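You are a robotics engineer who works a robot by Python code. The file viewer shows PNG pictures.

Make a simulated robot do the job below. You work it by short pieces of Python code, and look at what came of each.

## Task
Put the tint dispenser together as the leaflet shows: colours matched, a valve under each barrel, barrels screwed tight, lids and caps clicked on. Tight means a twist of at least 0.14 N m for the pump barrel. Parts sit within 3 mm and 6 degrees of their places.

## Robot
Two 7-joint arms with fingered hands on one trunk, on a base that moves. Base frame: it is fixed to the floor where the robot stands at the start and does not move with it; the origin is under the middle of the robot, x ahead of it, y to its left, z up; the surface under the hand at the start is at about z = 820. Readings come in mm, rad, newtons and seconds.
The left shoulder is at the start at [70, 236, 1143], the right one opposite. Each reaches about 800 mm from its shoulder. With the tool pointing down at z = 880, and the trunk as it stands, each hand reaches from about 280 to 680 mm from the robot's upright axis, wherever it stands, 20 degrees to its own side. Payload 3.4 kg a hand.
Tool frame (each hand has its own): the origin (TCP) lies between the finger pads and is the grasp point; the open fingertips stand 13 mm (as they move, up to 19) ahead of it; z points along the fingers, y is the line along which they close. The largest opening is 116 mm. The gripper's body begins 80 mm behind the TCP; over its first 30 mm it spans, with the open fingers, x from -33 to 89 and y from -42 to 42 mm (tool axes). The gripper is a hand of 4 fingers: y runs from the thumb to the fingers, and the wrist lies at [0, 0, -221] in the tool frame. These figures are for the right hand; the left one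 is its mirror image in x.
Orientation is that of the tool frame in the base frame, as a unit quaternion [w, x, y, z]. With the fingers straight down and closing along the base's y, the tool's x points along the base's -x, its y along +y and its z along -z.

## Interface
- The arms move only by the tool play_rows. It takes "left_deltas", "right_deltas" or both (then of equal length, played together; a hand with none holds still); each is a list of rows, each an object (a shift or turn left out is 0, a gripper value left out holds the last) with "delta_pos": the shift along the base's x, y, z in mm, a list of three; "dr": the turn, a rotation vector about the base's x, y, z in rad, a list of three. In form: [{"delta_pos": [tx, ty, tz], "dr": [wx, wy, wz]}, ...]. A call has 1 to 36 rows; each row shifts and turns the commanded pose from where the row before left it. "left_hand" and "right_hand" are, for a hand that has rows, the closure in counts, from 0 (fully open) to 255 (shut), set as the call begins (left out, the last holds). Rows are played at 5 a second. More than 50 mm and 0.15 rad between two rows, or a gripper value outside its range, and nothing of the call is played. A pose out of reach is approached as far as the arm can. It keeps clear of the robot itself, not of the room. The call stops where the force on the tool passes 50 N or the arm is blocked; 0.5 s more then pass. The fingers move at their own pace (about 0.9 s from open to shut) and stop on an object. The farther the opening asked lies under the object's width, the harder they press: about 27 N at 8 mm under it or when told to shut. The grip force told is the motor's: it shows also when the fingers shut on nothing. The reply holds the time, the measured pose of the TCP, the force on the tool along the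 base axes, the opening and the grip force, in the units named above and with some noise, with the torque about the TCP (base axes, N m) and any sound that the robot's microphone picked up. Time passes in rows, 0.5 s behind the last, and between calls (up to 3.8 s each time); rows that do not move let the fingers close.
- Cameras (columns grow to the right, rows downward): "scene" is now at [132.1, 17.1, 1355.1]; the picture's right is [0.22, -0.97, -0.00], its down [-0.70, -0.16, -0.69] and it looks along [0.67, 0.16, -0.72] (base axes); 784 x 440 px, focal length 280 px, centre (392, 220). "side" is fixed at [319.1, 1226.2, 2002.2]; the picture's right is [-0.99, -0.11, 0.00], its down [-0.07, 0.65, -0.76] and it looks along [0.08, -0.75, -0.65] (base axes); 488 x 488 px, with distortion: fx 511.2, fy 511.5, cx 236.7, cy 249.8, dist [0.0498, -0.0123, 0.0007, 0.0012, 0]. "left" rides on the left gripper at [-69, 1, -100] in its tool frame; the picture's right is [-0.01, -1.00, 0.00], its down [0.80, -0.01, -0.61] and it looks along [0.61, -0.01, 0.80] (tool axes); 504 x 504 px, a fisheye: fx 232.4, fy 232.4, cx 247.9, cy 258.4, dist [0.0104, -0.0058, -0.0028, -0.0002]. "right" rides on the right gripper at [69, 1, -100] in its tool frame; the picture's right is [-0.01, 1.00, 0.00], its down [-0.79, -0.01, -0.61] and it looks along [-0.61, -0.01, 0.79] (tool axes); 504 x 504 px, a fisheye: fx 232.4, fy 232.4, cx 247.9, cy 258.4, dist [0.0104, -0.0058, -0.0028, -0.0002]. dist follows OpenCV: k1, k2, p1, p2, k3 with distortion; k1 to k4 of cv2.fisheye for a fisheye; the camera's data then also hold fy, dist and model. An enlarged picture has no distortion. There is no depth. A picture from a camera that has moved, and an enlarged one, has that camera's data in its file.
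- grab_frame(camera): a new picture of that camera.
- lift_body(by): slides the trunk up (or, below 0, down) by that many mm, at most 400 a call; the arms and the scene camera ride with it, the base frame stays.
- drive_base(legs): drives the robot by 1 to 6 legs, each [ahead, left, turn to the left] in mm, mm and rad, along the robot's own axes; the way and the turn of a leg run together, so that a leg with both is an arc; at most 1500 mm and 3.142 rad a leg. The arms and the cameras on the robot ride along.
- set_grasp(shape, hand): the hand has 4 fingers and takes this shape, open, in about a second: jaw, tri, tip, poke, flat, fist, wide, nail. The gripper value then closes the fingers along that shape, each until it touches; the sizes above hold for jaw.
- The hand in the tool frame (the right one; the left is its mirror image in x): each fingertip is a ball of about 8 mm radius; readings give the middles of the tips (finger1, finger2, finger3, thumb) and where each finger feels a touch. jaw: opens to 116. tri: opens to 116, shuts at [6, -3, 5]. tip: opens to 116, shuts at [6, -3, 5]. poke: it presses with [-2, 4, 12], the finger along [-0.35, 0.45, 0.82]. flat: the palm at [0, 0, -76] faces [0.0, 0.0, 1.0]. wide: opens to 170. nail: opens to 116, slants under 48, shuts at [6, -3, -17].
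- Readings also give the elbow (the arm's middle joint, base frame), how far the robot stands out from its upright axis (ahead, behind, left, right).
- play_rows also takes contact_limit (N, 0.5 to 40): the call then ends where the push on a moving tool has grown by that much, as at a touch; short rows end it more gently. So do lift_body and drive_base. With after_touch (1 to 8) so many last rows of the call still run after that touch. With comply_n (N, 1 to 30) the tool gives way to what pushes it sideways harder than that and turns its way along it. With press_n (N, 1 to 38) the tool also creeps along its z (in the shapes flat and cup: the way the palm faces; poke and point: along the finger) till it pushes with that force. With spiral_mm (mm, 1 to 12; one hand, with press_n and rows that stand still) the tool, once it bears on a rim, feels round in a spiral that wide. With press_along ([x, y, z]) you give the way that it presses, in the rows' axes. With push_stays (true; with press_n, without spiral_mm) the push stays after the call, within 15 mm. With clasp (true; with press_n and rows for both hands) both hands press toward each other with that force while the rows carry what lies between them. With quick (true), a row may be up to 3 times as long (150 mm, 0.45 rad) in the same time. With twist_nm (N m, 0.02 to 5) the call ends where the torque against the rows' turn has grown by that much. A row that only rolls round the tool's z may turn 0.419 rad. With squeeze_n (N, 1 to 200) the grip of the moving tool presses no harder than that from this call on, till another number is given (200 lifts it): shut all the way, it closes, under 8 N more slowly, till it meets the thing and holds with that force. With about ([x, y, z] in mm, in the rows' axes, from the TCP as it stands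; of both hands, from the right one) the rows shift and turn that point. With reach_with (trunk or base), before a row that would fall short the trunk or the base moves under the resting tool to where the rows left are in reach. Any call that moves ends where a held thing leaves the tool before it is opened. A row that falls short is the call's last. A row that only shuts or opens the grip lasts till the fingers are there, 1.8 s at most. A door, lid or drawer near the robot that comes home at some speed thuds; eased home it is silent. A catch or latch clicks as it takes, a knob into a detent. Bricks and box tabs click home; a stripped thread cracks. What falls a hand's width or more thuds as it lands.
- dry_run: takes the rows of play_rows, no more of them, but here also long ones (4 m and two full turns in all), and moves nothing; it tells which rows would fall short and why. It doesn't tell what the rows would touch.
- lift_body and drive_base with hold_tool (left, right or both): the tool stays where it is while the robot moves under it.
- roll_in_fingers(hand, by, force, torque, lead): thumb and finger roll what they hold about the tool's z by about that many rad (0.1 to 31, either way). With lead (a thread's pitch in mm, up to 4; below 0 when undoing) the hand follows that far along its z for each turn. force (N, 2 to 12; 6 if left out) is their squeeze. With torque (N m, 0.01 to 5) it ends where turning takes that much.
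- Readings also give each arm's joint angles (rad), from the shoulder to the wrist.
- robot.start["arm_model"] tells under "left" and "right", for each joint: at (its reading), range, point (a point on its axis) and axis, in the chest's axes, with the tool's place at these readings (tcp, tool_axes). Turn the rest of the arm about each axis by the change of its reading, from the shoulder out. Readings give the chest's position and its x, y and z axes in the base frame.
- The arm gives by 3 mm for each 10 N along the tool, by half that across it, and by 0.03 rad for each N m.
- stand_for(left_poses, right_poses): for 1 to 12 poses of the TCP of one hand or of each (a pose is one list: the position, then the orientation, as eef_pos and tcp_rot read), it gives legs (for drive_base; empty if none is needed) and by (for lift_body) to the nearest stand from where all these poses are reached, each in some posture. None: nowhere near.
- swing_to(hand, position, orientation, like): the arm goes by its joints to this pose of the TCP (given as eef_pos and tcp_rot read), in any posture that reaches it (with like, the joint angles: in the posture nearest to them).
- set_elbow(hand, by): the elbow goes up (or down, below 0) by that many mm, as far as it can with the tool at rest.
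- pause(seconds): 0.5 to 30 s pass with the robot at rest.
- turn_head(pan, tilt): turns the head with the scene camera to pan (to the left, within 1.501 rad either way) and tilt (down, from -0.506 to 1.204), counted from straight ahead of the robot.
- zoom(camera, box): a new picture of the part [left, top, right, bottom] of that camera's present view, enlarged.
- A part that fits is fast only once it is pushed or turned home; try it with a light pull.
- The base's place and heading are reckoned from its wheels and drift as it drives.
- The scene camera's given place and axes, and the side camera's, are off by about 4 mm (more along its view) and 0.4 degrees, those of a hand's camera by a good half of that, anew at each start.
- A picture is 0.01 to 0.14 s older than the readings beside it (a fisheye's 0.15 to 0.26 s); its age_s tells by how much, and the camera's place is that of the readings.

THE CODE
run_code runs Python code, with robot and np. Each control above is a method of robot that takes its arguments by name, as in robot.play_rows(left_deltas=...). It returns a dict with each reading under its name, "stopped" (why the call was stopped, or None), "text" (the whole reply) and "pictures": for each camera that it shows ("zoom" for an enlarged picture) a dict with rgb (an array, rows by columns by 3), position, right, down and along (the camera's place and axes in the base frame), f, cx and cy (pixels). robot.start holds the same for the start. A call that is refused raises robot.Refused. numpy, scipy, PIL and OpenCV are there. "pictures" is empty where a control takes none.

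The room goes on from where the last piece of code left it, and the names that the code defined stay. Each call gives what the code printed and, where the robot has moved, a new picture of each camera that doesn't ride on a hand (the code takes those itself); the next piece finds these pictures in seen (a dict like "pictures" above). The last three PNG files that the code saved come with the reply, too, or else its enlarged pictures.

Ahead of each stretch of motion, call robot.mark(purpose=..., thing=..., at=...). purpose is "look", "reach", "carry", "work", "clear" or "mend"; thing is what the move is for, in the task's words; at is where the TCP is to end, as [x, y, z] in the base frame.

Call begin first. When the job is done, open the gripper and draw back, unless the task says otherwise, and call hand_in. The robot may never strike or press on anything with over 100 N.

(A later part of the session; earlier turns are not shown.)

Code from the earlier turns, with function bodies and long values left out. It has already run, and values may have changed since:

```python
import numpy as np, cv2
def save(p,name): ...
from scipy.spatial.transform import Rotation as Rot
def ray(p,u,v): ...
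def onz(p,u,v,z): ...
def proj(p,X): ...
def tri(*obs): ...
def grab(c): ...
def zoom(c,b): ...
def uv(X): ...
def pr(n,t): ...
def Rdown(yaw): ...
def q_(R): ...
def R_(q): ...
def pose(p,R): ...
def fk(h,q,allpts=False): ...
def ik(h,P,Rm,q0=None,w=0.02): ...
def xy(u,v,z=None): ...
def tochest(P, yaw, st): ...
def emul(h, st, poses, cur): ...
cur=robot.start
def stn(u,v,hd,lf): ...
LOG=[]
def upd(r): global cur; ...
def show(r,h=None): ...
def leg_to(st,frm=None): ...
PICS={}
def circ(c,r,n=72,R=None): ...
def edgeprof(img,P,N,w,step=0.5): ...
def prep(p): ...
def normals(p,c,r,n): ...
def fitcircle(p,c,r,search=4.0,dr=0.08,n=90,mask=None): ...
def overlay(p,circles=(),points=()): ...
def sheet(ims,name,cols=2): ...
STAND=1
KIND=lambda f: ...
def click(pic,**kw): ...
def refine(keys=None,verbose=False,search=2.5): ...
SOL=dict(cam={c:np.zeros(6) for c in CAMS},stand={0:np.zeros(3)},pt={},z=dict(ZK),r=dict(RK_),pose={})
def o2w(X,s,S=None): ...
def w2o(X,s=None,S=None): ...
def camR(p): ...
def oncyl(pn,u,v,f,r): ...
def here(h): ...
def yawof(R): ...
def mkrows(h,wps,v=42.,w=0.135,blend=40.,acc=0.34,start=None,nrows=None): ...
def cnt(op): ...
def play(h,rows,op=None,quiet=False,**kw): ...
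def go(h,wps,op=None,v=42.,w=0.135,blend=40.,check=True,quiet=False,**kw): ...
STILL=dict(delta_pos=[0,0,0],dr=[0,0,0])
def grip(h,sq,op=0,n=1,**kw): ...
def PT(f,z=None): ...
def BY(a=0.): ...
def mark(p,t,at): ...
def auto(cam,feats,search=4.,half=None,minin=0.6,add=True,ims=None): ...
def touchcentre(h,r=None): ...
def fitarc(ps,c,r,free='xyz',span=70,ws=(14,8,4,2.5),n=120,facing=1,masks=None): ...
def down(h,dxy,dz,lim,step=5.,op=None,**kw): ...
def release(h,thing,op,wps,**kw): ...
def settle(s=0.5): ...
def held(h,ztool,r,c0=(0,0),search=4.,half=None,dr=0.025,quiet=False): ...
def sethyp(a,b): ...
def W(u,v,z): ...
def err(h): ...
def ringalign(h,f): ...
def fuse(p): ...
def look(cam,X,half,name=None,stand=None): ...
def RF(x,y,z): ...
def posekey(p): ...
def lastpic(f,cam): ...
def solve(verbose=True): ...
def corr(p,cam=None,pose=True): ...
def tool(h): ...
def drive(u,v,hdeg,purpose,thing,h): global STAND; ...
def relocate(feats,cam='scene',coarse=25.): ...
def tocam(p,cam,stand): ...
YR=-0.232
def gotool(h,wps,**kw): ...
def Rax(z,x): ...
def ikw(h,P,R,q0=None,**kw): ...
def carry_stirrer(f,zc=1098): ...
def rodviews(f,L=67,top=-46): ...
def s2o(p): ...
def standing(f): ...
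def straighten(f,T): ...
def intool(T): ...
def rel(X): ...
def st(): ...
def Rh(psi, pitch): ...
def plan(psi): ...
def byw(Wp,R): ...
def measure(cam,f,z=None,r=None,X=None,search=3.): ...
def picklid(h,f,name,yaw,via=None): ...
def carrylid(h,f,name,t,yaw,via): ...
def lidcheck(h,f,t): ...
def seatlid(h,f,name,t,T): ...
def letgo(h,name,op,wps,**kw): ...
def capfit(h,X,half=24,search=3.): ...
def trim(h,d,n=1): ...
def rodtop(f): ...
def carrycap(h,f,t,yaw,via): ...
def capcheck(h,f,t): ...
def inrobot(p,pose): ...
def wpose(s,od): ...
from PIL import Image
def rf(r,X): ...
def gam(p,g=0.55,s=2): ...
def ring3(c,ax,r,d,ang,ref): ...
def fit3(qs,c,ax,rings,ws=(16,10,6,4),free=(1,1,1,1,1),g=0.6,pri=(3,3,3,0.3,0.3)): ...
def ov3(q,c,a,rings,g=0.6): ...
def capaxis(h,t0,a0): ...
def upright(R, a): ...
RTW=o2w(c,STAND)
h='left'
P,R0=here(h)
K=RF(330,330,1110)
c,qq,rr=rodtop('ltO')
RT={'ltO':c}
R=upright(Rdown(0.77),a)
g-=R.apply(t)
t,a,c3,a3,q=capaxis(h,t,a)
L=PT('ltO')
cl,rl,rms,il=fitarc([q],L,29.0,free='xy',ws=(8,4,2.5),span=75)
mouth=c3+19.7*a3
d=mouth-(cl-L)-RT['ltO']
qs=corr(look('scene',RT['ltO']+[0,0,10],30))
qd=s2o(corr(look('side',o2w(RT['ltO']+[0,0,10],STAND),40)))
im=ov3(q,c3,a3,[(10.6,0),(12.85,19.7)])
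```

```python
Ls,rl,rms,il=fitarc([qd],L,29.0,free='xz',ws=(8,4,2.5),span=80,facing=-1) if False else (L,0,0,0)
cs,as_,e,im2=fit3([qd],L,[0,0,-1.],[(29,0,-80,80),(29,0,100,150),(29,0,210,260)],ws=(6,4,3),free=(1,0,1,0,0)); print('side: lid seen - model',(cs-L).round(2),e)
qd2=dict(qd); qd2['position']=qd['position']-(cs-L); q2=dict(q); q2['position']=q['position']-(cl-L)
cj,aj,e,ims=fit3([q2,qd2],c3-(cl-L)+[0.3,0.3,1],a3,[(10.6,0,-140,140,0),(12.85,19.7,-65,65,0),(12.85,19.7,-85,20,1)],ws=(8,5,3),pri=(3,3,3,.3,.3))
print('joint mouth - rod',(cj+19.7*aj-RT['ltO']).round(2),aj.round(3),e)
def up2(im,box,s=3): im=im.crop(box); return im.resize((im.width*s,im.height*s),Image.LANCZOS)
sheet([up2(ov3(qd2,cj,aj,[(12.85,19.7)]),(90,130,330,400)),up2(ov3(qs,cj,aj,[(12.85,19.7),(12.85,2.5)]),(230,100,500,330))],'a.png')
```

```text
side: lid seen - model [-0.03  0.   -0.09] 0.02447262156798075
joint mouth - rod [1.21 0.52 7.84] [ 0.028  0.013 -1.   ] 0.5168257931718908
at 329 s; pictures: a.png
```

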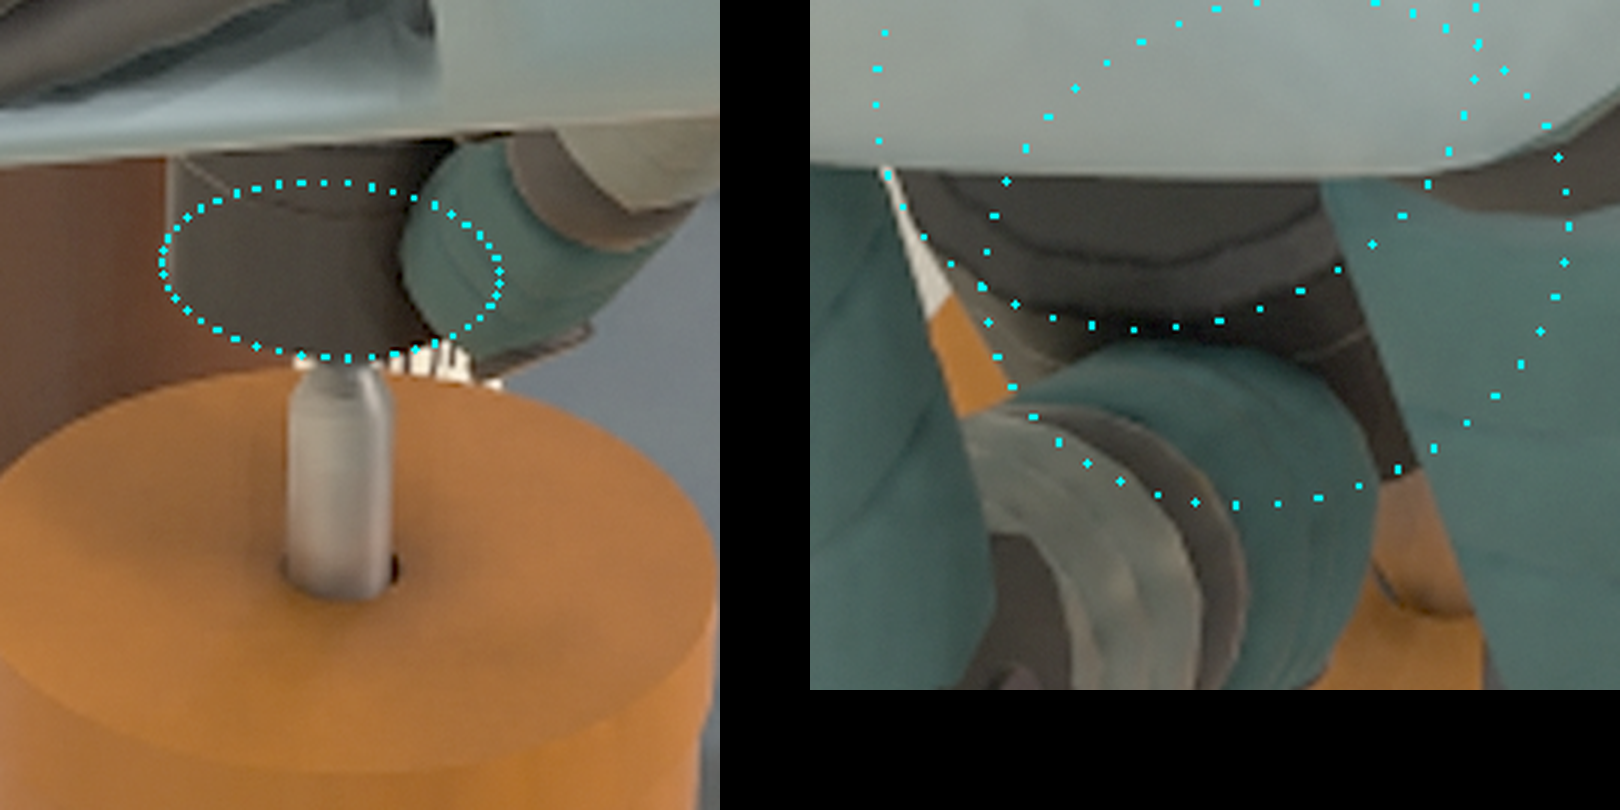

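```python
mark('work','cap',here(h)[0]-[1,0.5,20])
down(h,[-1.0,-0.5],-27,3,step=4)
P,Rt=tool(h); print(P, 'cap top z',(P+Rt.apply(t))[2]+2.3)
```

```text
t 331.3 stopped: stopped in row 7 (left hand): the force on the tool changed by as much as was asked; the commanded pose now lies on the row's line, as far along as the tool got base [51.8, -234.0, -0.752] chest [52.9, -239.0, 1274.4]
  left [385.8, -375.8, 1030.1] yaw 0.771 z [ 0.066 -0.029 -0.997] F [0.4, 0.1, 0.0] T [0.0, 0.02, 0.04] open 14.5 grip 13.4 q [1.25, 0.838, -1.354, 2.351, -1.815, 1.717, 1.419] elb [531.6, -112.0, 1215.8]
  >> left_touch: [[-19.8, 10.7, 4.4], -, -, [-18.6, -14.4, 2.7]]
  >> left joints allow a turn about the tool's z of: [4.363, -1.571]
  >> heard: snap
  >> stopped in row 7 (left hand): the force on the tool changed by as much as was asked; the commanded pose now lies on the row's line, as far along as the tool got
[ 385.68979636 -375.61154959 1029.85684679] cap top z 1037.5676436798797
at 331 s; pictures: scene, side
```

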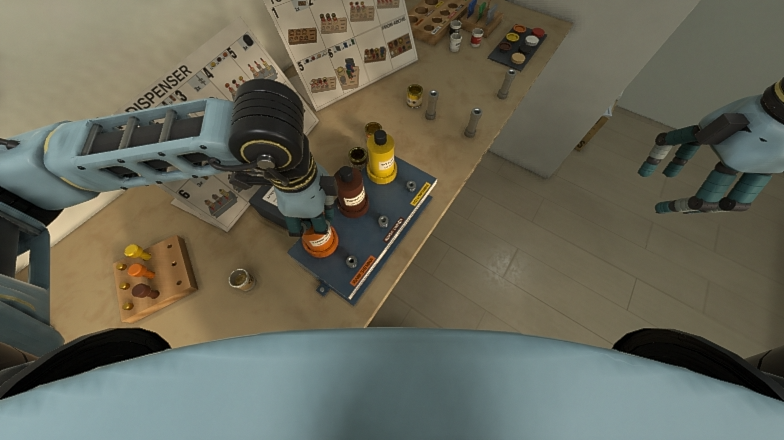

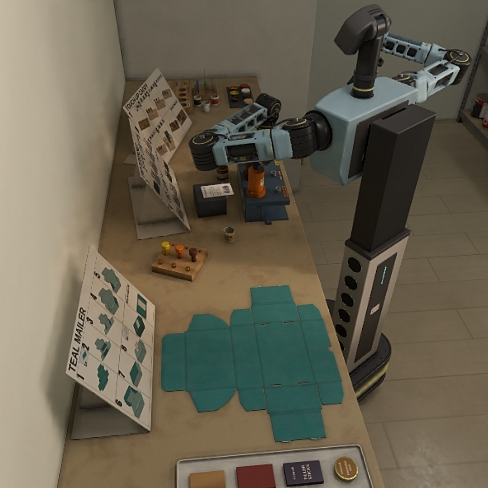

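```python
qa=corr(look('scene',PT('v1')+[0,0,-3],22)); qb=corr(look('scene',PT('v2'),75)); qd=s2o(corr(look('side',SOL['pt']['v1'],40))); qe=s2o(corr(look('side',SOL['pt']['v2'],110)))
sheet([qa,qb,qd,qe],'a.png')
print([k for k in PICS if not k.startswith('p')][:80])
import glob; print(sorted(glob.glob('*.png'))[-30:])
```

```text
['s1_dO', 's1_dB', 's1_dY', 's1_left', 'l1_cans', 'l1_lids', 'l1_dO', 'r1_can', 'r1_bars', 'r1_dY', 'z1_base', 'z1_left', 'z1_rack', 'z1_far2', 'z1_rb', 'z1_rr', 'z1_rl2', 'z1_lr', 'z1_sb', 'z1_sl', 'z1_sr', 'z1_cap3', 'z0_rack', 'z0_cap', 'z0_left', 'z0_base', 'z0_rackwide', 's1_rack', 's1_canB', 's1_bars', 's1_d', 'l1_rack', 'sd_rack', 's1_canB2', 'sd_canB', 'sockB', 's2_rack', 'l2_rack', 'l2_st1', 'l2_st2', 'l2_st3', 'l2_plB', 'l2_plO', 'l2_plY', 'l2_v1', 'l2_v2', 'l2_v3', 's2_fall', 'sd_fall', 'tp_ctO', 'tp_ctB', 'tp_ctY', 'r3_cap2', 's3_cap2', 'sd_cap2', 's3_cap3', 'r3_cap3']
['a.png', 'b.png', 'c.png']
at 331 s; pictures: a.png
```

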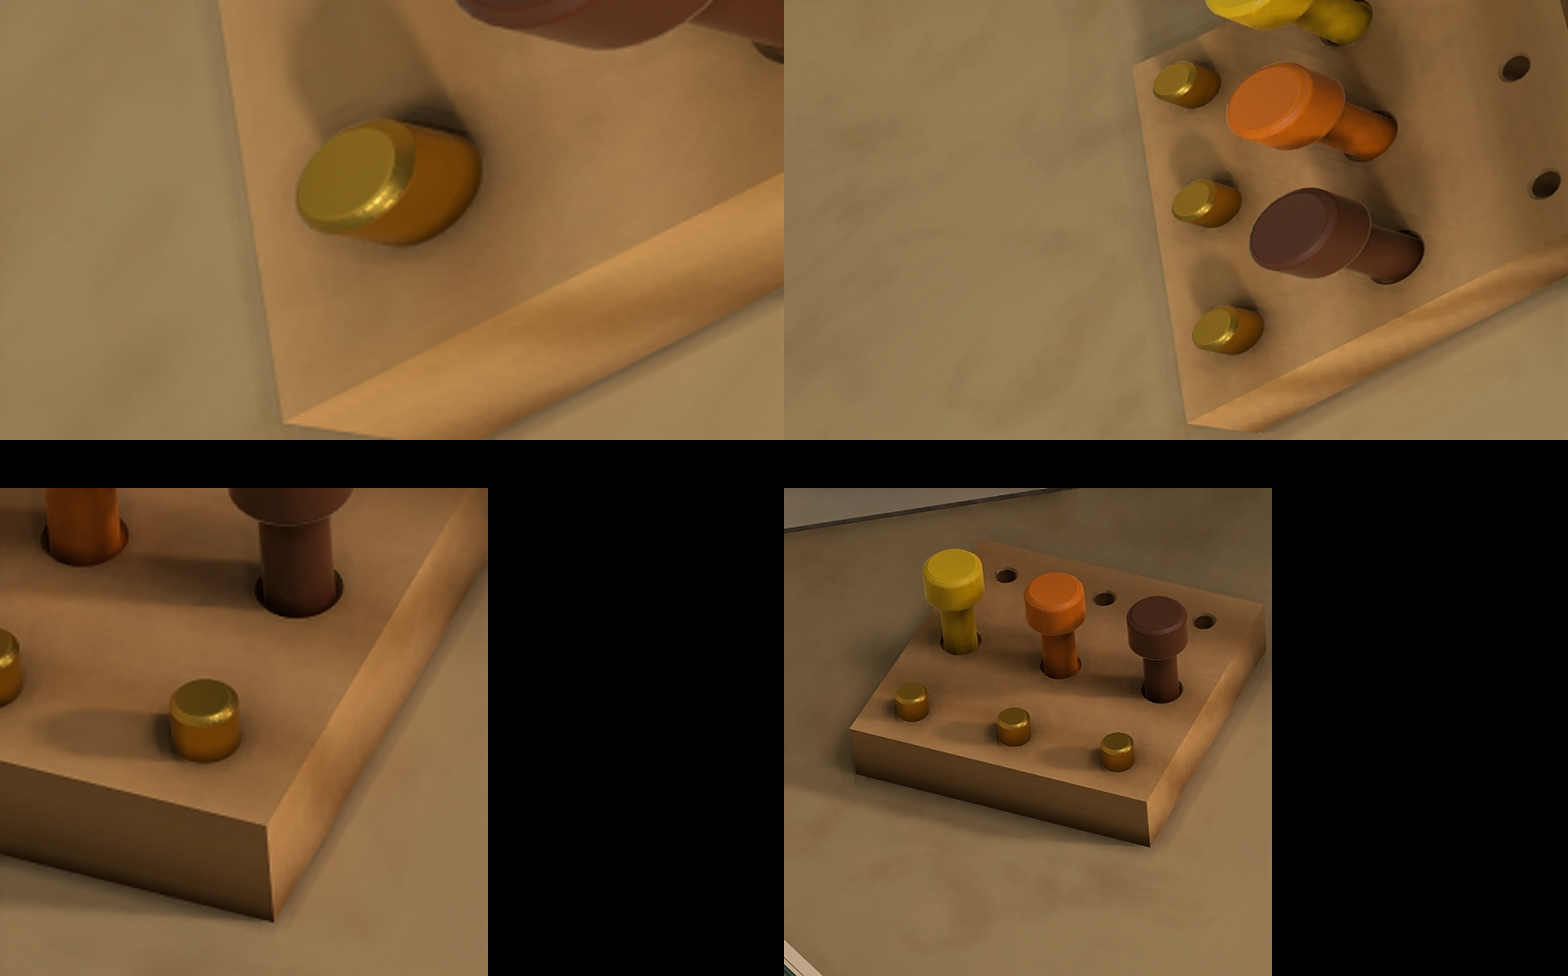

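```python
last=None
for r in LOG:
    k=(r['left_shape'],round(r['left_opening']/2),str(r.get('left_touch'))[:6]=='None')
    if r['left_shape']!='jaw' and k!=last:
        print(r['t'],r['left_shape'],r['left_eef_pos'],'open',r['left_opening'],'F',r['left_finger_force'],'tips',r['left_fingertips'],'touch',r.get('left_touch'))
    last=k
V=PT('v1')
for H in (9,11,13):
    cj,aj,e,ims=fit3([qa,qd],V,[0,0,-1.],[(6.0,0,0,357,0),(7.4,H,-80,80,0),(6.0,0,0,357,1),(7.4,H,-80,80,1)],ws=(8,5,3),free=(1,1,1,0,0))
    print(H,(cj-V).round(2),e)
sheet([ov3(qa,V,np.array([0,0,-1.]),[(6,0),(7.4,1.5),(7.4,9),(7.4,12)]),ov3(qd,V,np.array([0,0,-1.]),[(6,0),(7.4,1.5),(7.4,9),(7.4,12)]),PICS['l2_v1']],'a.png')
```

```text
67.7 tri [576.9, -114.7, 1098.3] open 115.8 F 0.0 tips [[-19.2, 66.0, 5.4], [19.4, 65.8, 4.7], [18.6, -65.8, 4.9], [-17.7, -66.8, 5.3]] touch None
69.5 tri [578.1, -73.6, 965.9] open 29.0 F 0.0 tips [[-18.8, 23.0, 4.7], [19.7, 22.8, 4.9], [18.6, -23.4, 4.9], [-18.3, -21.7, 4.5]] touch None
73.7 tri [564.4, -76.1, 928.3] open 0.1 F 10.2 tips [[-19.2, 9.2, 3.9], [19.6, 4.2, 4.0], [19.2, -7.5, 4.0], [-18.8, -7.0, 4.5]] touch [[-21.1, 5.4, 4.5], None, None, [-20.2, -1.4, 3.3]]
82.6 tri [435.0, -578.4, 1114.1] open 0.0 F 9.9 tips [[-19.5, 6.1, 3.0], [19.7, 4.4, 3.8], [19.0, -6.7, 3.5], [-19.4, -4.6, 3.9]] touch None
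87.6 tri [630.8, -88.6, 895.7] open 21.4 F 0.1 tips [[-18.2, 19.0, 4.4], [18.4, 19.5, 5.8], [19.2, -18.8, 5.2], [-19.0, -19.4, 5.0]] touch None
89.5 tri [630.1, -89.2, 894.0] open 0.0 F 10.5 tips [[-19.3, 7.0, 3.4], [19.4, 5.9, 4.7], [19.3, -7.6, 3.9], [-18.4, -7.9, 4.2]] touch [[-19.4, 1.3, 4.8], [18.0, 0.8, 5.8], [19.0, -2.0, 3.9], [-18.3, -0.9, 5.2]]
102.5 tri [454.3, -573.9, 1066.7] open 11.3 F 0.0 tips [[-18.9, 13.4, 4.2], [18.5, 13.0, 5.2], [19.2, -13.6, 4.0], [-19.2, -13.5, 4.6]] touch None
104.5 tri [457.9, -583.5, 1022.2] open 17.1 F 0.1 tips [[-18.8, 16.5, 4.0], [18.9, 15.8, 5.0], [19.0, -16.1, 4.6], [-18.6, -15.1, 4.3]] touch None
106.2 tri [457.8, -583.8, 1022.1] open 3.2 F 4.6 tips [[-19.3, 10.2, 3.9], [19.2, 6.5, 3.9], [19.5, -7.4, 4.1], [-19.6, -10.6, 3.7]] touch [[-17.7, 4.7, 4.1], None, None, [-19.4, -4.7, 3.9]]
110.5 tri [460.0, -593.1, 1066.1] open 22.2 F 0.1 tips [[-19.0, 19.0, 5.6], [18.3, 18.9, 5.0], [18.4, -17.8, 3.9], [-19.3, -18.9, 3.6]] touch None
119.0 tri [680.0, -101.3, 893.8] open 1.3 F 9.9 tips [[-19.0, 5.9, 4.4], [18.5, 5.9, 3.8], [19.5, -8.4, 4.5], [-18.9, -6.4, 3.3]] touch [[-18.6, 0.4, 3.9], [17.4, 0.6, 4.5], [18.8, -2.8, 4.3], [-18.0, -1.8, 4.3]]
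130.6 tri [432.9, -466.6, 1022.2] open 15.0 F 0.1 tips [[-18.6, 15.8, 3.6], [18.5, 15.0, 4.2], [18.4, -16.4, 4.2], [-19.1, -14.7, 4.6]] touch None
133.5 nail [442.9, -426.7, 1082.2] open 114.4 F 0.1 tips [[-18.6, 63.7, 6.3], [19.1, 64.1, 6.0], [19.6, -63.9, 4.3], [-17.7, -64.3, 4.3]] touch None
137.7 nail [614.8, -185.3, 868.0] open 19.7 F 0.0 tips [[-18.4, 18.0, -17.3], [18.7, 17.7, -17.7], [19.0, -17.9, -17.3], [-19.1, -17.7, -16.6]] touch None
143.8 nail [619.3, -183.7, 811.9] open 19.9 F 0.0 tips [[-19.3, 18.4, -17.0], [19.6, 17.8, -17.9], [19.0, -17.9, -17.3], [-19.7, -18.0, -17.6]] touch [[-20.5, 15.6, -8.0], None, [17.1, -15.6, -7.5], [-18.1, -16.5, -8.0]]
145.1 nail [619.2, -184.5, 810.5] open 0.4 F 5.3 tips [[-19.5, 8.9, -18.5], [18.0, 7.3, -17.7], [18.1, -6.4, -19.1], [-19.0, -7.6, -17.6]] touch [[-19.2, 3.6, -15.6], [15.8, 1.9, -13.8], [14.8, -1.0, -14.3], [-17.9, -3.0, -14.0]]
146.7 nail [614.0, -181.9, 846.4] open 0.0 F 4.9 tips [[-19.1, 5.5, -18.8], [18.5, 5.3, -18.9], [19.3, -4.6, -19.0], [-18.2, -6.2, -18.0]] touch None
148.7 nail [616.9, -184.5, 813.4] open 18.0 F 0.0 tips [[-19.3, 17.1, -17.6], [19.6, 17.8, -17.3], [19.3, -17.1, -17.6], [-19.3, -16.1, -16.9]] touch None
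150.4 nail [616.8, -185.1, 811.5] open 18.8 F 0.0 tips [[-18.9, 17.2, -18.3], [19.1, 16.7, -17.4], [19.3, -17.1, -17.6], [-19.2, -17.3, -18.1]] touch [[-19.3, 13.6, -9.5], [17.1, 14.1, -8.9], None, [-18.7, -15.1, -9.5]]
151.8 nail [616.5, -183.8, 811.3] open 1.0 F 4.5 tips [[-19.0, 9.0, -18.1], [19.0, 5.9, -18.1], [19.2, -5.3, -18.9], [-18.5, -8.2, -17.7]] touch [[-19.2, 3.8, -14.9], [14.6, 1.6, -14.6], [15.0, -1.1, -14.2], [-18.2, -3.4, -15.4]]
171.3 nail [405.2, -367.8, 1031.1] open 19.8 F 0.1 tips [[-19.0, 18.3, -17.9], [19.4, 16.9, -19.1], [18.6, -17.3, -16.7], [-19.2, -18.6, -18.2]] touch None
175.2 nail [393.0, -376.4, 1035.4] open 2.6 F 3.5 tips [[-19.6, 11.1, -18.5], [18.9, 7.2, -18.3], [19.9, -5.8, -17.2], [-18.9, -9.2, -17.3]] touch [[-18.2, 4.9, -17.0], None, None, [-18.5, -2.5, -18.3]]
183.4 nail [625.7, -272.3, 1109.4] open 26.2 F 0.1 tips [[-19.7, 21.4, -18.0], [19.3, 21.1, -16.6], [19.1, -21.2, -17.5], [-19.4, -21.0, -17.5]] touch None
9 [-0.5  -0.76  0.02] 0.43493168882524147
11 [ 0.14 -0.07  1.32] 0.8183446787505966
13 [ 0.1  -0.27  1.48] 0.667864239073775
at 331 s; pictures: a.png
```

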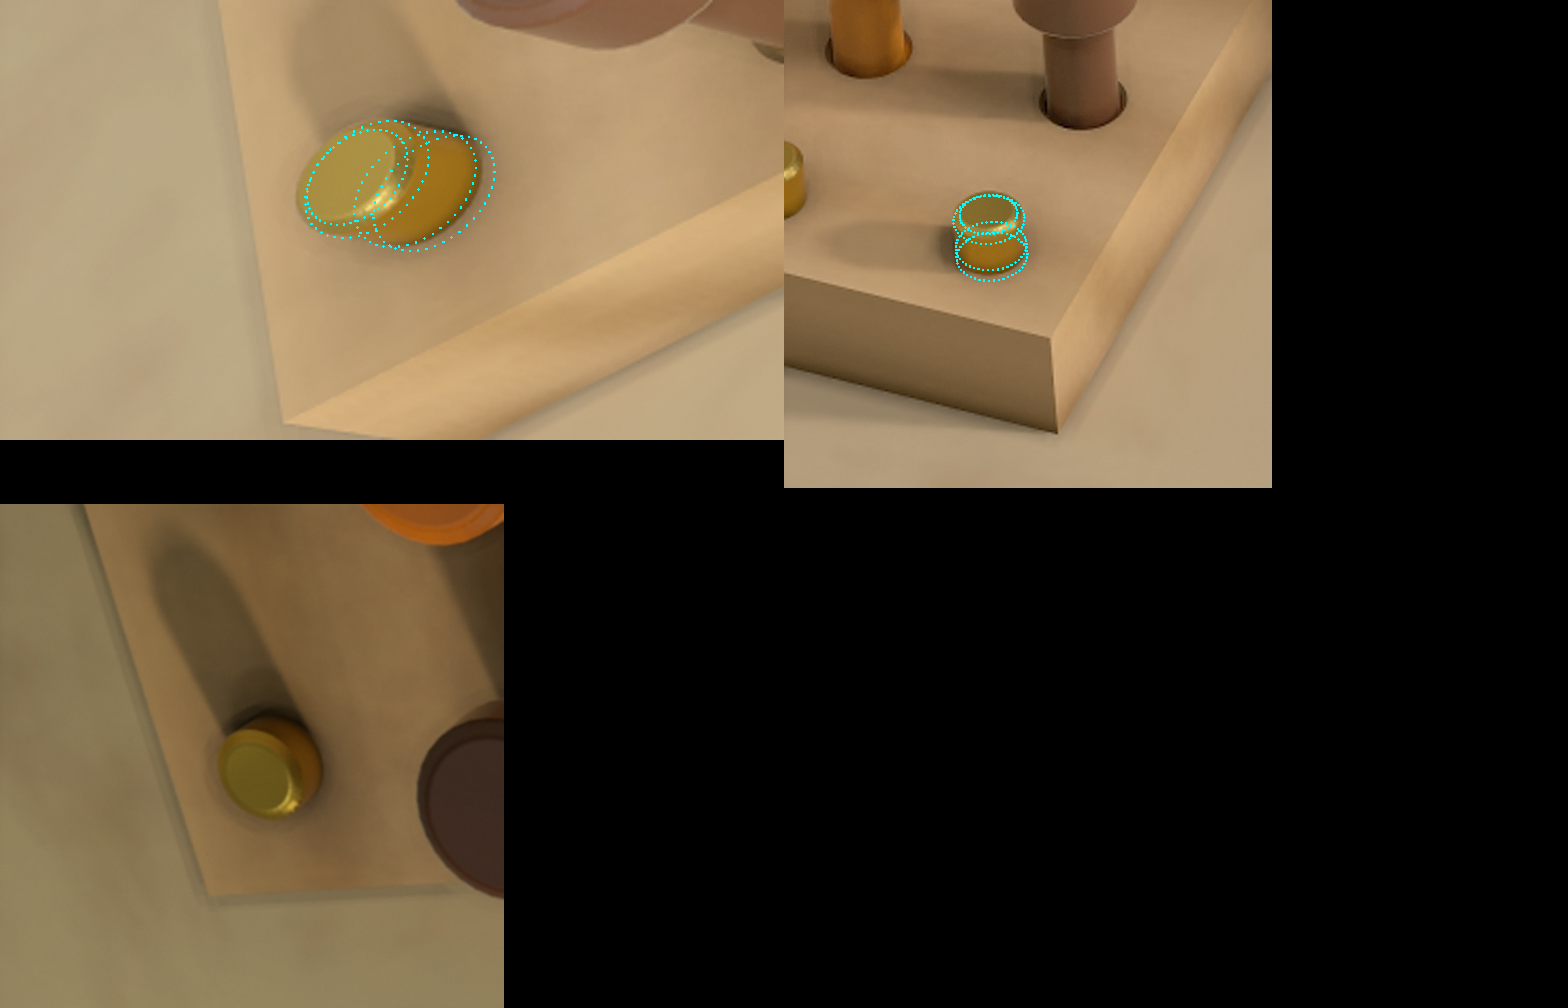

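```python
p=grab('left'); Image.fromarray(p['rgb']).resize((1260,1260),Image.LANCZOS).save('a.png'); PF=p; print(cur['left_fingertips'])
qs=corr(look('scene',here('left')[0]+[0,0,60],120)); save(qs,'b.png')
```

```text
[[-19.5, 16.7, 4.2], [18.6, 7.3, 3.3], [19.6, -3.5, 3.1], [-18.3, -17.3, 3.7]]
at 331 s; pictures: a.png, b.png
```

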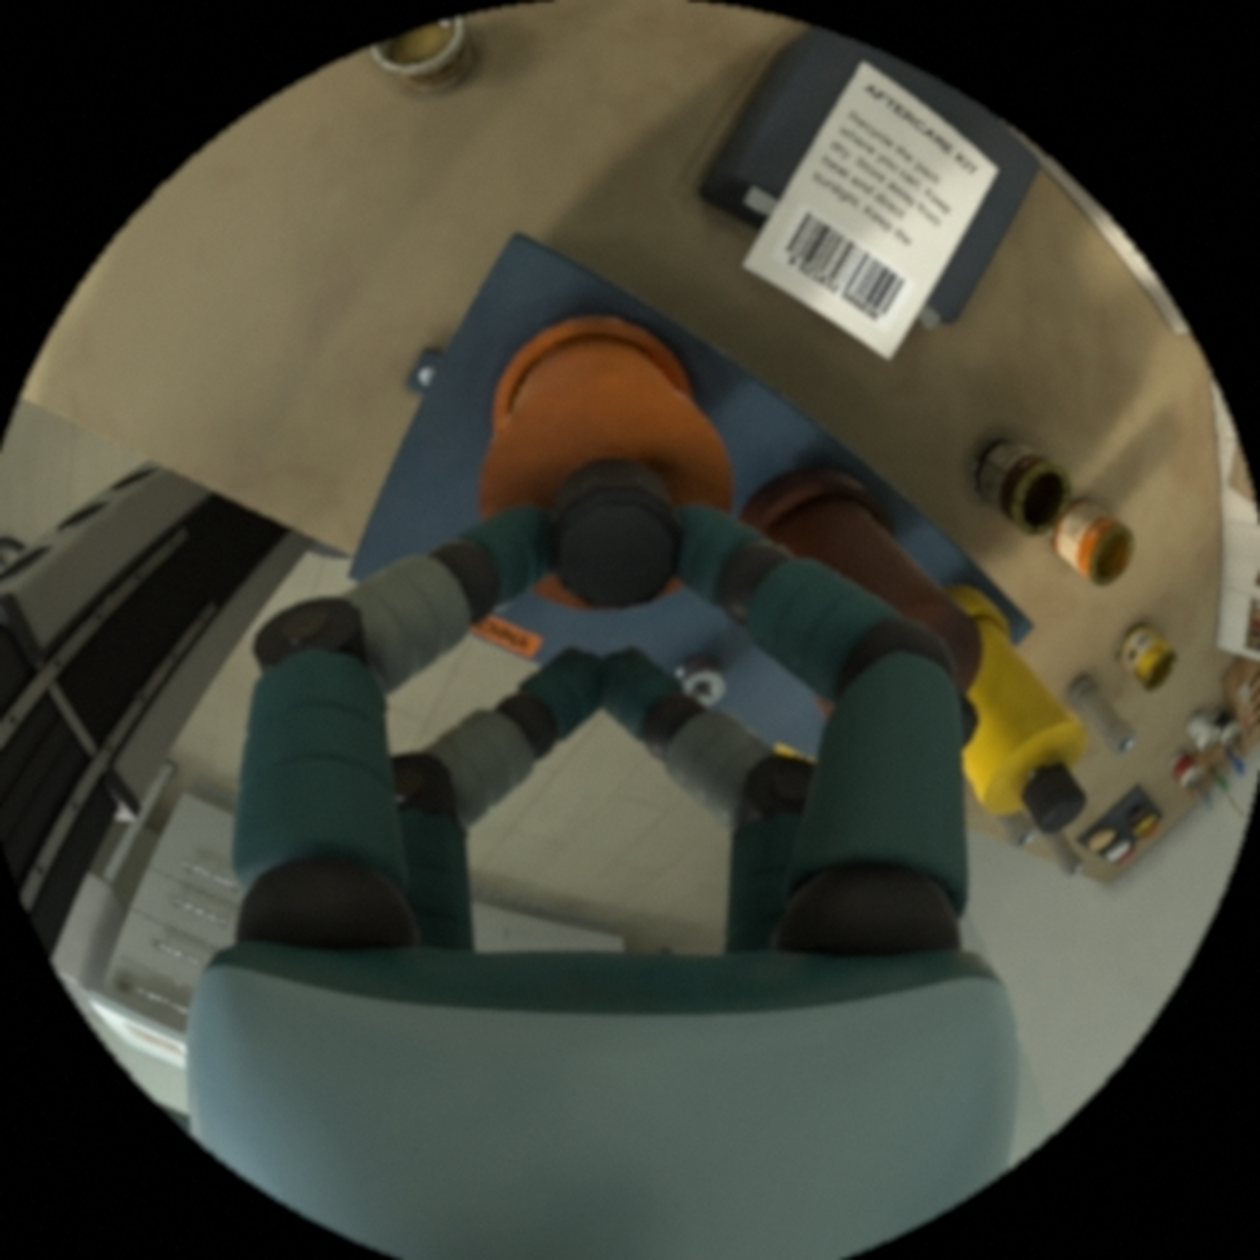

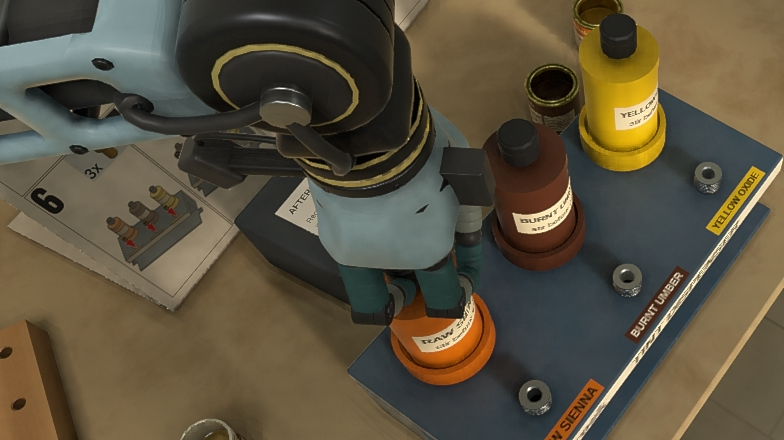

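```python
q=corr(dict(PF,cam='left'),'left',pose=False); P,Rt=here('left')
def onx(q,u,v,x):
    o,d=ray(q,u,v); o=Rt.inv().apply(o-P); d=Rt.inv().apply(d); return (o+d*(x-o[0])/d[0]).round(1)
for nm,(u,v,x) in dict(tipL=(520,540,-19),dipL=(462,578,-19),pipL=(318,655,-19),mcpL=(325,925,-19),dipR=(750,582,-19),pipR=(897,672,-19),mcpR=(868,928,-19),fdip=(528,722,19),fpip=(412,797,19),pipLout=(256,640,-19),pipRout=(958,690,-19)).items(): print(nm,onx(q,u/2.5,v/2.5,x))
```

```text
tipL [-19.   17.6   3.3]
dipL [-19.   26.3 -11.4]
pipL [-19.   45.8 -34.2]
mcpL [-19.   27.8 -78.4]
dipR [-19.  -25.8 -12.3]
pipR [-19.  -45.  -37.5]
mcpR [-19.  -27.4 -77.8]
fdip [19.  17.6 -9.9]
fpip [ 19.   39.1 -32.2]
pipLout [-19.   60.7 -30.2]
pipRout [-19.  -54.3 -42. ]
at 331 s; pictures: none, as the robot has not moved
```

```python
def handpts(h,yt,ytfree=None):
    s=-1 if h=='left' else 1; out=[]
    for x,y0 in ((s*19,yt),(-s*19,yt if ytfree is None else ytfree)):
        for sg in(-1,1):
            ch=[np.array([x,sg*y0,4.5,9]),np.array([x,sg*(13.3+.75*y0),-11,9.5]),np.array([x,sg*(35.8+.56*y0),-34,11.5]),np.array([x,sg*27.5,-78,11.5])]
            for a,b in zip(ch,ch[1:]): out+=[a+(b-a)*f for f in np.linspace(0,1,6)]
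    for x in(-23,0,23):
        for y in(-32,0,32):
            for z in(-88,-105,-120): out.append([x,y,z,11])
    for y in(-10,10):
        for x,z in((60,-95),(77,-100),(77,-120),(55,-130)): out.append([s*x,y,z,13])
        for z in(-95,-115,-135): out.append([-s*42,y,z,11])
    for z in(-150,-180,-221): out.append([0,0,z,42])
    return np.array(out,float)
def obst(extra=()):
    O=[]
    for f in 'OBY':
        c=PT('lt'+f); O+=[('can'+f,c[:2],29,911,1010.3),('ring'+f,c[:2],36,911,931),('cap'+f,c[:2],13,1010,1038)]
    return O+list(extra)
def clear(h,P,R,yt,O,ytfree=None):
    H=handpts(h,yt,ytfree); X=P+R.apply(H[:,:3]); best=(1e9,'')
    for nm,c,r,z0,z1 in O:
        dr=np.maximum(np.hypot(*(X[:,:2]-c).T)-r,0); dz=np.maximum(np.maximum(z0-X[:,2],X[:,2]-z1),0); d=(np.hypot(dr,dz)-H[:,3]).min()
        best=min(best,(round(float(d),1),nm))
    return best
PLO=[(f,PT(f)[:2],14,876,893) for f in('plB','plO','plY')]
YRo=YR-SOL['stand'][STAND][2]
for dy in(0,10,20,30):
    R=Rdown(YRo-np.pi/2+np.radians(dy)); print('rack',dy,[clear('left',np.r_[(PT(v)+R.apply([18.9,0,0]))[:2],864],R,21,PLO) for v in('v1','v2','v3')])
for a in(-90,-75,-60,-50,-40,-30,0):
    R=Rdown(BY(np.radians(a))); print('spigot',a,[clear('left',np.r_[(PT(s)+R.apply([18.9,0,0]))[:2],z],R,20,obst()) for s,z in(('spO',940),('spB',940),('spB',980),('spY',940))])
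for v in('v1','v2','v3'):
    R=Rdown(YRo-np.pi/2+np.radians(15)); G=np.r_[(PT(v)+R.apply([18.9,0,0]))[:2],864]; print(v,ikw('left',G,R,[1.2,1.9,-1.9,1.8,-1.4,0.9,-2.5]))
for s in('spO','spB','spY'):
    R=Rdown(BY(np.radians(-45))); G=np.r_[(PT(s)+R.apply([18.9,0,0]))[:2],940]; print(s,ikw('left',G,R,[1.2,0.8,-1.3,2.2,-1.7,1.7,0]))
```

```text
rack 0 [(25.2, 'plO'), (24.6, 'plY'), (24.9, 'plO')]
rack 10 [(30.0, 'plB'), (16.8, 'plB'), (16.8, 'plO')]
rack 20 [(25.4, 'plB'), (9.2, 'plB'), (9.3, 'plO')]
rack 30 [(20.5, 'plB'), (2.9, 'plB'), (3.1, 'plO')]
spigot -90 [(-4.5, 'canO'), (-4.7, 'canB'), (-3.8, 'canB'), (-4.1, 'canY')]
spigot -75 [(-0.9, 'canO'), (-1.0, 'canB'), (-0.4, 'canB'), (-0.4, 'canY')]
spigot -60 [(8.1, 'canO'), (8.0, 'canB'), (8.3, 'canB'), (8.5, 'canY')]
spigot -50 [(15.6, 'canO'), (15.5, 'canB'), (15.7, 'canB'), (16.0, 'canY')]
spigot -40 [(17.2, 'capO'), (17.1, 'capB'), (23.7, 'canB'), (17.6, 'capY')]
spigot -30 [(8.0, 'capO'), (7.9, 'capB'), (31.9, 'canB'), (8.4, 'capY')]
spigot 0 [(0.7, 'capO'), (0.5, 'capB'), (31.1, 'capB'), (1.1, 'capY')]
v1 (array([ 1.1461697 ,  1.95649217, -1.93265155,  1.81551906, -1.59219692,
        0.80169072, -2.50570594]), np.float64(7.11191219223435e-06), array([ 389.32868175,  135.40708743, 1296.99076517]))
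v2 (array([ 1.18724213,  1.81982525, -1.90357738,  1.6315908 , -1.50278778,
        0.86489178, -2.5725934 ]), np.float64(4.792189192884031e-06), array([ 419.54930489,  118.43112387, 1280.86258024]))
v3 (array([ 1.21759504,  1.66850438, -1.88890605,  1.41302928, -1.40708996,
        0.91969738, -2.6593774 ]), np.float64(1.8577179282544812e-05), array([ 450.1456084 ,   94.07446278, 1265.67189913]))
spO (array([ 1.03288462,  0.64705662, -1.54022722,  2.31152725, -2.08452452,
        1.63868445,  0.2525957 ]), np.float64(1.5102674739761011e-05), array([ 509.58959604, -143.42029586, 1154.87945366]))
spB (array([ 1.13254256,  0.3780402 , -1.5001197 ,  1.86834652, -1.98485325,
        1.5989956 ,  0.08246862]), np.float64(1.4036167538265658e-05), array([ 491.07079299, -218.69189296, 1164.3818949 ]))
spY (array([ 1.21965097,  0.05970456, -1.48618842,  1.28844342, -1.92275682,
        1.53297843, -0.16684091]), np.float64(4.46963085062113e-05), array([ 445.23526764, -294.31779949, 1182.76222248]))
at 331 s; pictures: none, as the robot has not moved
```

```python
h='left'; P,R0=here(h)
RV=Rdown(YRo-np.pi/2+np.radians(8)); RS=Rdown(BY(np.radians(-46)))
def vgrasp(v,z): return np.r_[(PT(v)+RV.apply([19.0,0,0]))[:2],z]
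Hv=vgrasp('v1',878)
mark('clear','cap',P+[0,0,50])
dd=tool(h)[0]-P
wps=[(P+[0,0,3],R0,0),(P+[0,0,52],R0,30),(W(500,-210,1030),Rdown(-0.9),60),(Hv+[0,0,62]-dd,RV,40),(Hv-dd,RV)]
rows=[STILL]+mkrows(h,wps,v=42,w=0.14); print(len(rows),robot.dry_run(left_deltas=rows)['text'][:100])
def sweep(h,rows,yt,O,ytfree=None):
    P,R=here(h); out=[]
    for r in rows:
        P=P+r.get('delta_pos',[0,0,0]); R=Rot.from_rotvec(r.get('dr',[0,0,0]))*R; out.append(clear(h,P,R,yt,O,ytfree))
    return out
LEAF=[('leaf',W(589+147*f,-332+20*f,0)[:2],12,820,835+262*f) for f in np.linspace(0,1,8)]+[('cup',W(443,-271,0)[:2],22,820,868)]
print(sweep(h,rows,30,obst(PLO+LEAF)))
```

```text
24 left hand would fall short: row 8, 9, 10, 12 (row 8: joint 4 at its end (1 is at the shoulder); shor
[(4.9, 'canO'), (8.0, 'capO'), (23.2, 'capO'), (31.7, 'capO'), (24.0, 'capO'), (19.7, 'capO'), (24.6, 'capO'), (41.7, 'capO'), (60.9, 'canO'), (78.2, 'capO'), (97.8, 'capO'), (117.8, 'canO'), (134.5, 'canO'), (152.2, 'canO'), (141.5, 'plB'), (123.1, 'plB'), (103.1, 'plB'), (86.3, 'plB'), (70.4, 'plB'), (56.9, 'plB'), (45.1, 'plB'), (34.1, 'plB'), (32.0, 'plB'), (32.0, 'plB')]
at 331 s; pictures: scene, side
```

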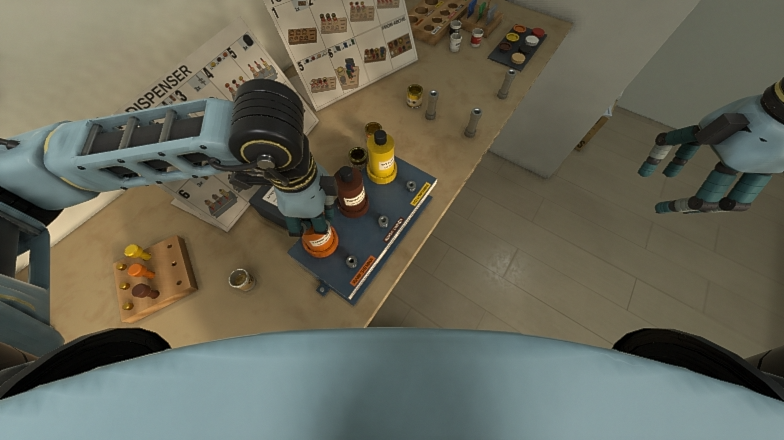

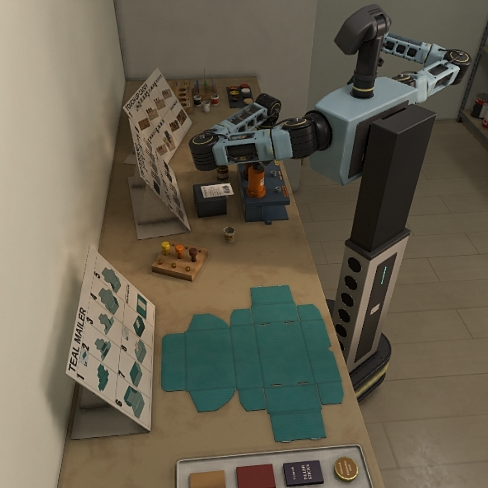

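```python
wps=[(P+[0,0,3],R0,0),(P+[0,0,50],R0,28),(W(470,-378,1050),Rdown(-0.25),60),(W(570,-215,975),Rdown(-1.25),60),(Hv+[0,0,52]-dd,RV,35),(Hv-dd,RV)]
rows=[STILL]+mkrows(h,wps,v=42,w=0.14); tx=robot.dry_run(left_deltas=rows)['text']; print(len(rows),tx[:200])
sw=sweep(h,rows,27,obst(PLO+LEAF)); print(sw)
if tx.startswith('every row') and min(s[0] for s in sw[2:])>12:
    mark('clear','cap',P+[0,0,50]); play(h,rows[:4],38,quiet=True) if False else None
    mark('reach','valve',vgrasp('v1',864)); play(h,rows,38,quiet=True); settle(); show(cur,h)
    def vfit(h,X,half=22,free=(1,1,0,0,0)):
        q=corr(look(h,X,half)); c,rr,rms,inl=fitcircle(q,X-[0,0,1.5],7.4,search=3,dr=0.0)
        cj,aj,e,ims=fit3([q],c+[0,0,1.5],[0,0,-1.],[(6.0,0,-100,100),(7.45,1.5,115,245),(7.45,10,-70,70)],ws=(8,5,3),free=free); return cj,e,ims[0],q
    P,Rt=tool(h); c,e,im,q=vfit(h,PT('v1',860.3)); t=Rt.inv().apply(c-P); print(P,(c-PT('v1')).round(1),e,'in tool',t.round(2),cur['left_fingertips'])
    im.resize((1008,1008)).save('a.png'); save(grab(h),'b.png')
```

```text
24 every row is in reach
left fingertips at the last pose, as now bent (base frame): [[603.0, 19.0, 875.0], [597.0, 58.0, 875.0], [586.0, 58.0, 875.0], [570.0, 22.0, 875.0]]
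[(4.6, 'capO'), (5.1, 'capO'), (21.1, 'capO'), (26.9, 'capO'), (21.9, 'capO'), (23.9, 'capO'), (30.0, 'capO'), (43.1, 'capO'), (56.7, 'canO'), (69.4, 'canO'), (85.2, 'capO'), (98.6, 'canO'), (114.4, 'canO'), (104.9, 'leaf'), (92.8, 'leaf'), (85.5, 'leaf'), (83.5, 'leaf'), (74.6, 'plO'), (56.9, 'plO'), (44.4, 'plO'), (33.9, 'plB'), (31.4, 'plB'), (30.8, 'plB'), (30.8, 'plB')]
t 338.2 stopped: None base [51.8, -234.0, -0.752] chest [51.4, -238.0, 1275.9]
  left [586.3, 40.4, 876.9] yaw -1.643 z [-0.007  0.002 -1.   ] F [0.5, -0.9, 0.1] T [-0.02, 0.0, 0.0] open 37.1 grip 0.0 q [1.016, 1.974, -1.813, 1.827, -1.527, 0.794, -2.656] elb [389.0, 127.9, 1311.6]
  >> left_mean force: [0.28, -0.32, -0.49]
  >> right_mean force: [-0.15, -0.24, 0.37]
[586.9665024   40.81058548 877.17796702] [0.3 0.4 0.9] 0.3108363025446501 in tool [-21.06   2.13  16.83] [[-19.2, 26.5, 5.3], [19.3, 27.3, 4.0], [19.0, -27.4, 4.9], [-19.0, -27.0, 4.9]]
at 338 s; pictures: scene, side, a.png, b.png
```

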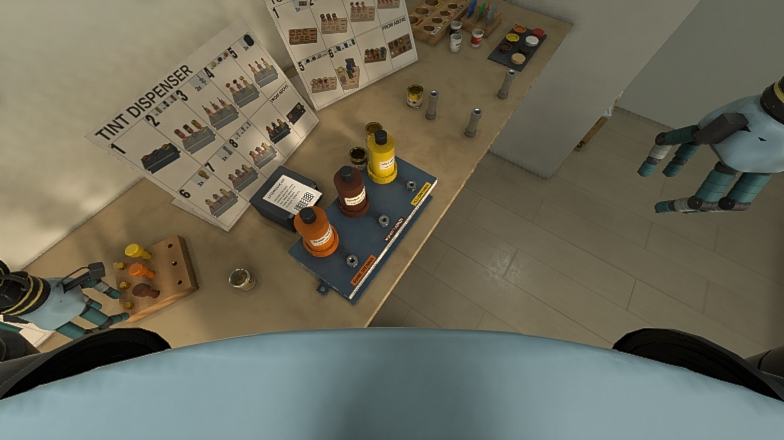

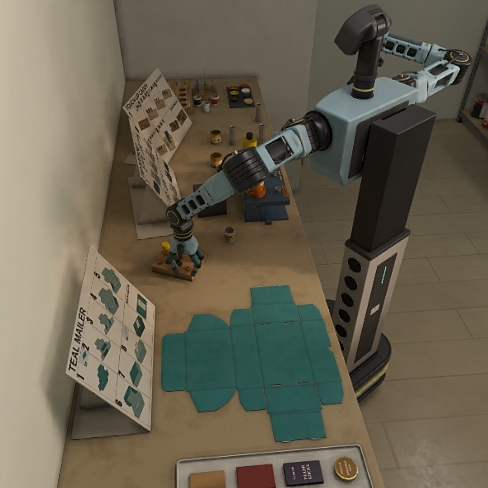

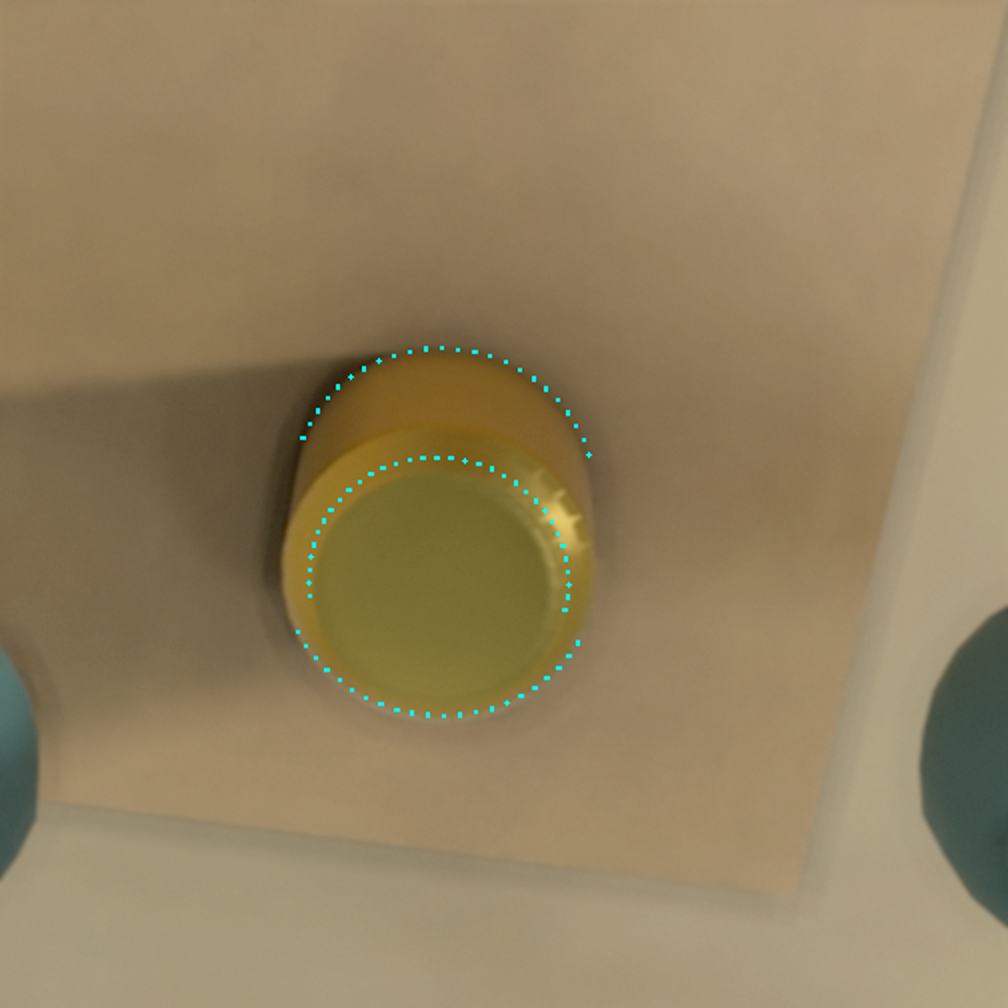

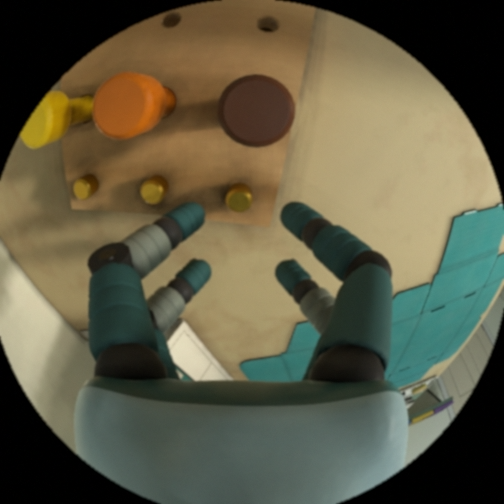

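```python
d=Rt.apply([t[0]+19.1,t[1],0]); print(d)
rows=[dict(delta_pos=[d[0],d[1],-3.5])]+[dict(delta_pos=[0,0,z]) for z in(-4,-3,-2,-1,-1,-1,-1,-1)]
play(h,rows,19.5,contact_limit=2); settle(); show(cur,h)
P,Rt=tool(h); c,e,im,q=vfit(h,c); t=Rt.inv().apply(c-P); print(P,(c-PT('v1')).round(1),e,'in tool',t.round(2),cur['left_fingertips'])
im.resize((1008,1008)).save('a.png')
```

```text
[ 1.98127357 -2.10464915 -0.01733153]
t 340.4 stopped: None base [51.8, -234.0, -0.752] chest [51.4, -238.1, 1275.9]
  left [590.6, 37.1, 861.3] yaw -1.643 z [-0.007  0.002 -1.   ] F [-0.2, -1.1, 1.4] T [-0.02, -0.03, 0.0] open 19.0 grip 0.0 q [1.005, 1.922, -1.84, 1.784, -1.524, 0.756, -2.649] elb [404.1, 122.4, 1304.7]
  >> left_touch: [[-18.9, 19.6, 14.3], -, -, -]
  >> left joints allow a turn about the tool's z of: [0.349, -5.585]
t 340.9 stopped: None base [51.8, -234.0, -0.752] chest [51.3, -238.2, 1275.9]
  left [590.5, 37.1, 861.3] yaw -1.643 z [-0.007  0.002 -1.   ] F [0.6, 0.4, 1.9] T [-0.01, -0.04, 0.03] open 19.0 grip 0.0 q [1.005, 1.922, -1.841, 1.784, -1.524, 0.754, -2.649] elb [399.6, 124.2, 1303.6]
  >> left_mean force: [0.47, 0.3, 1.96]
  >> left_touch: [[-19.0, 19.0, 13.5], -, -, -]
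  >> right_mean force: [-0.25, 0.07, -0.28]
[591.27123419  37.36772444 861.33144923] [ 1.  -1.   0.9] 0.7480262283623046 in tool [-19.26  -1.64   1.01] [[-19.0, 17.9, 4.8], [19.5, 16.8, 3.7], [18.5, -17.3, 3.7], [-19.0, -16.9, 5.0]]
at 341 s; pictures: scene, side, a.png
```

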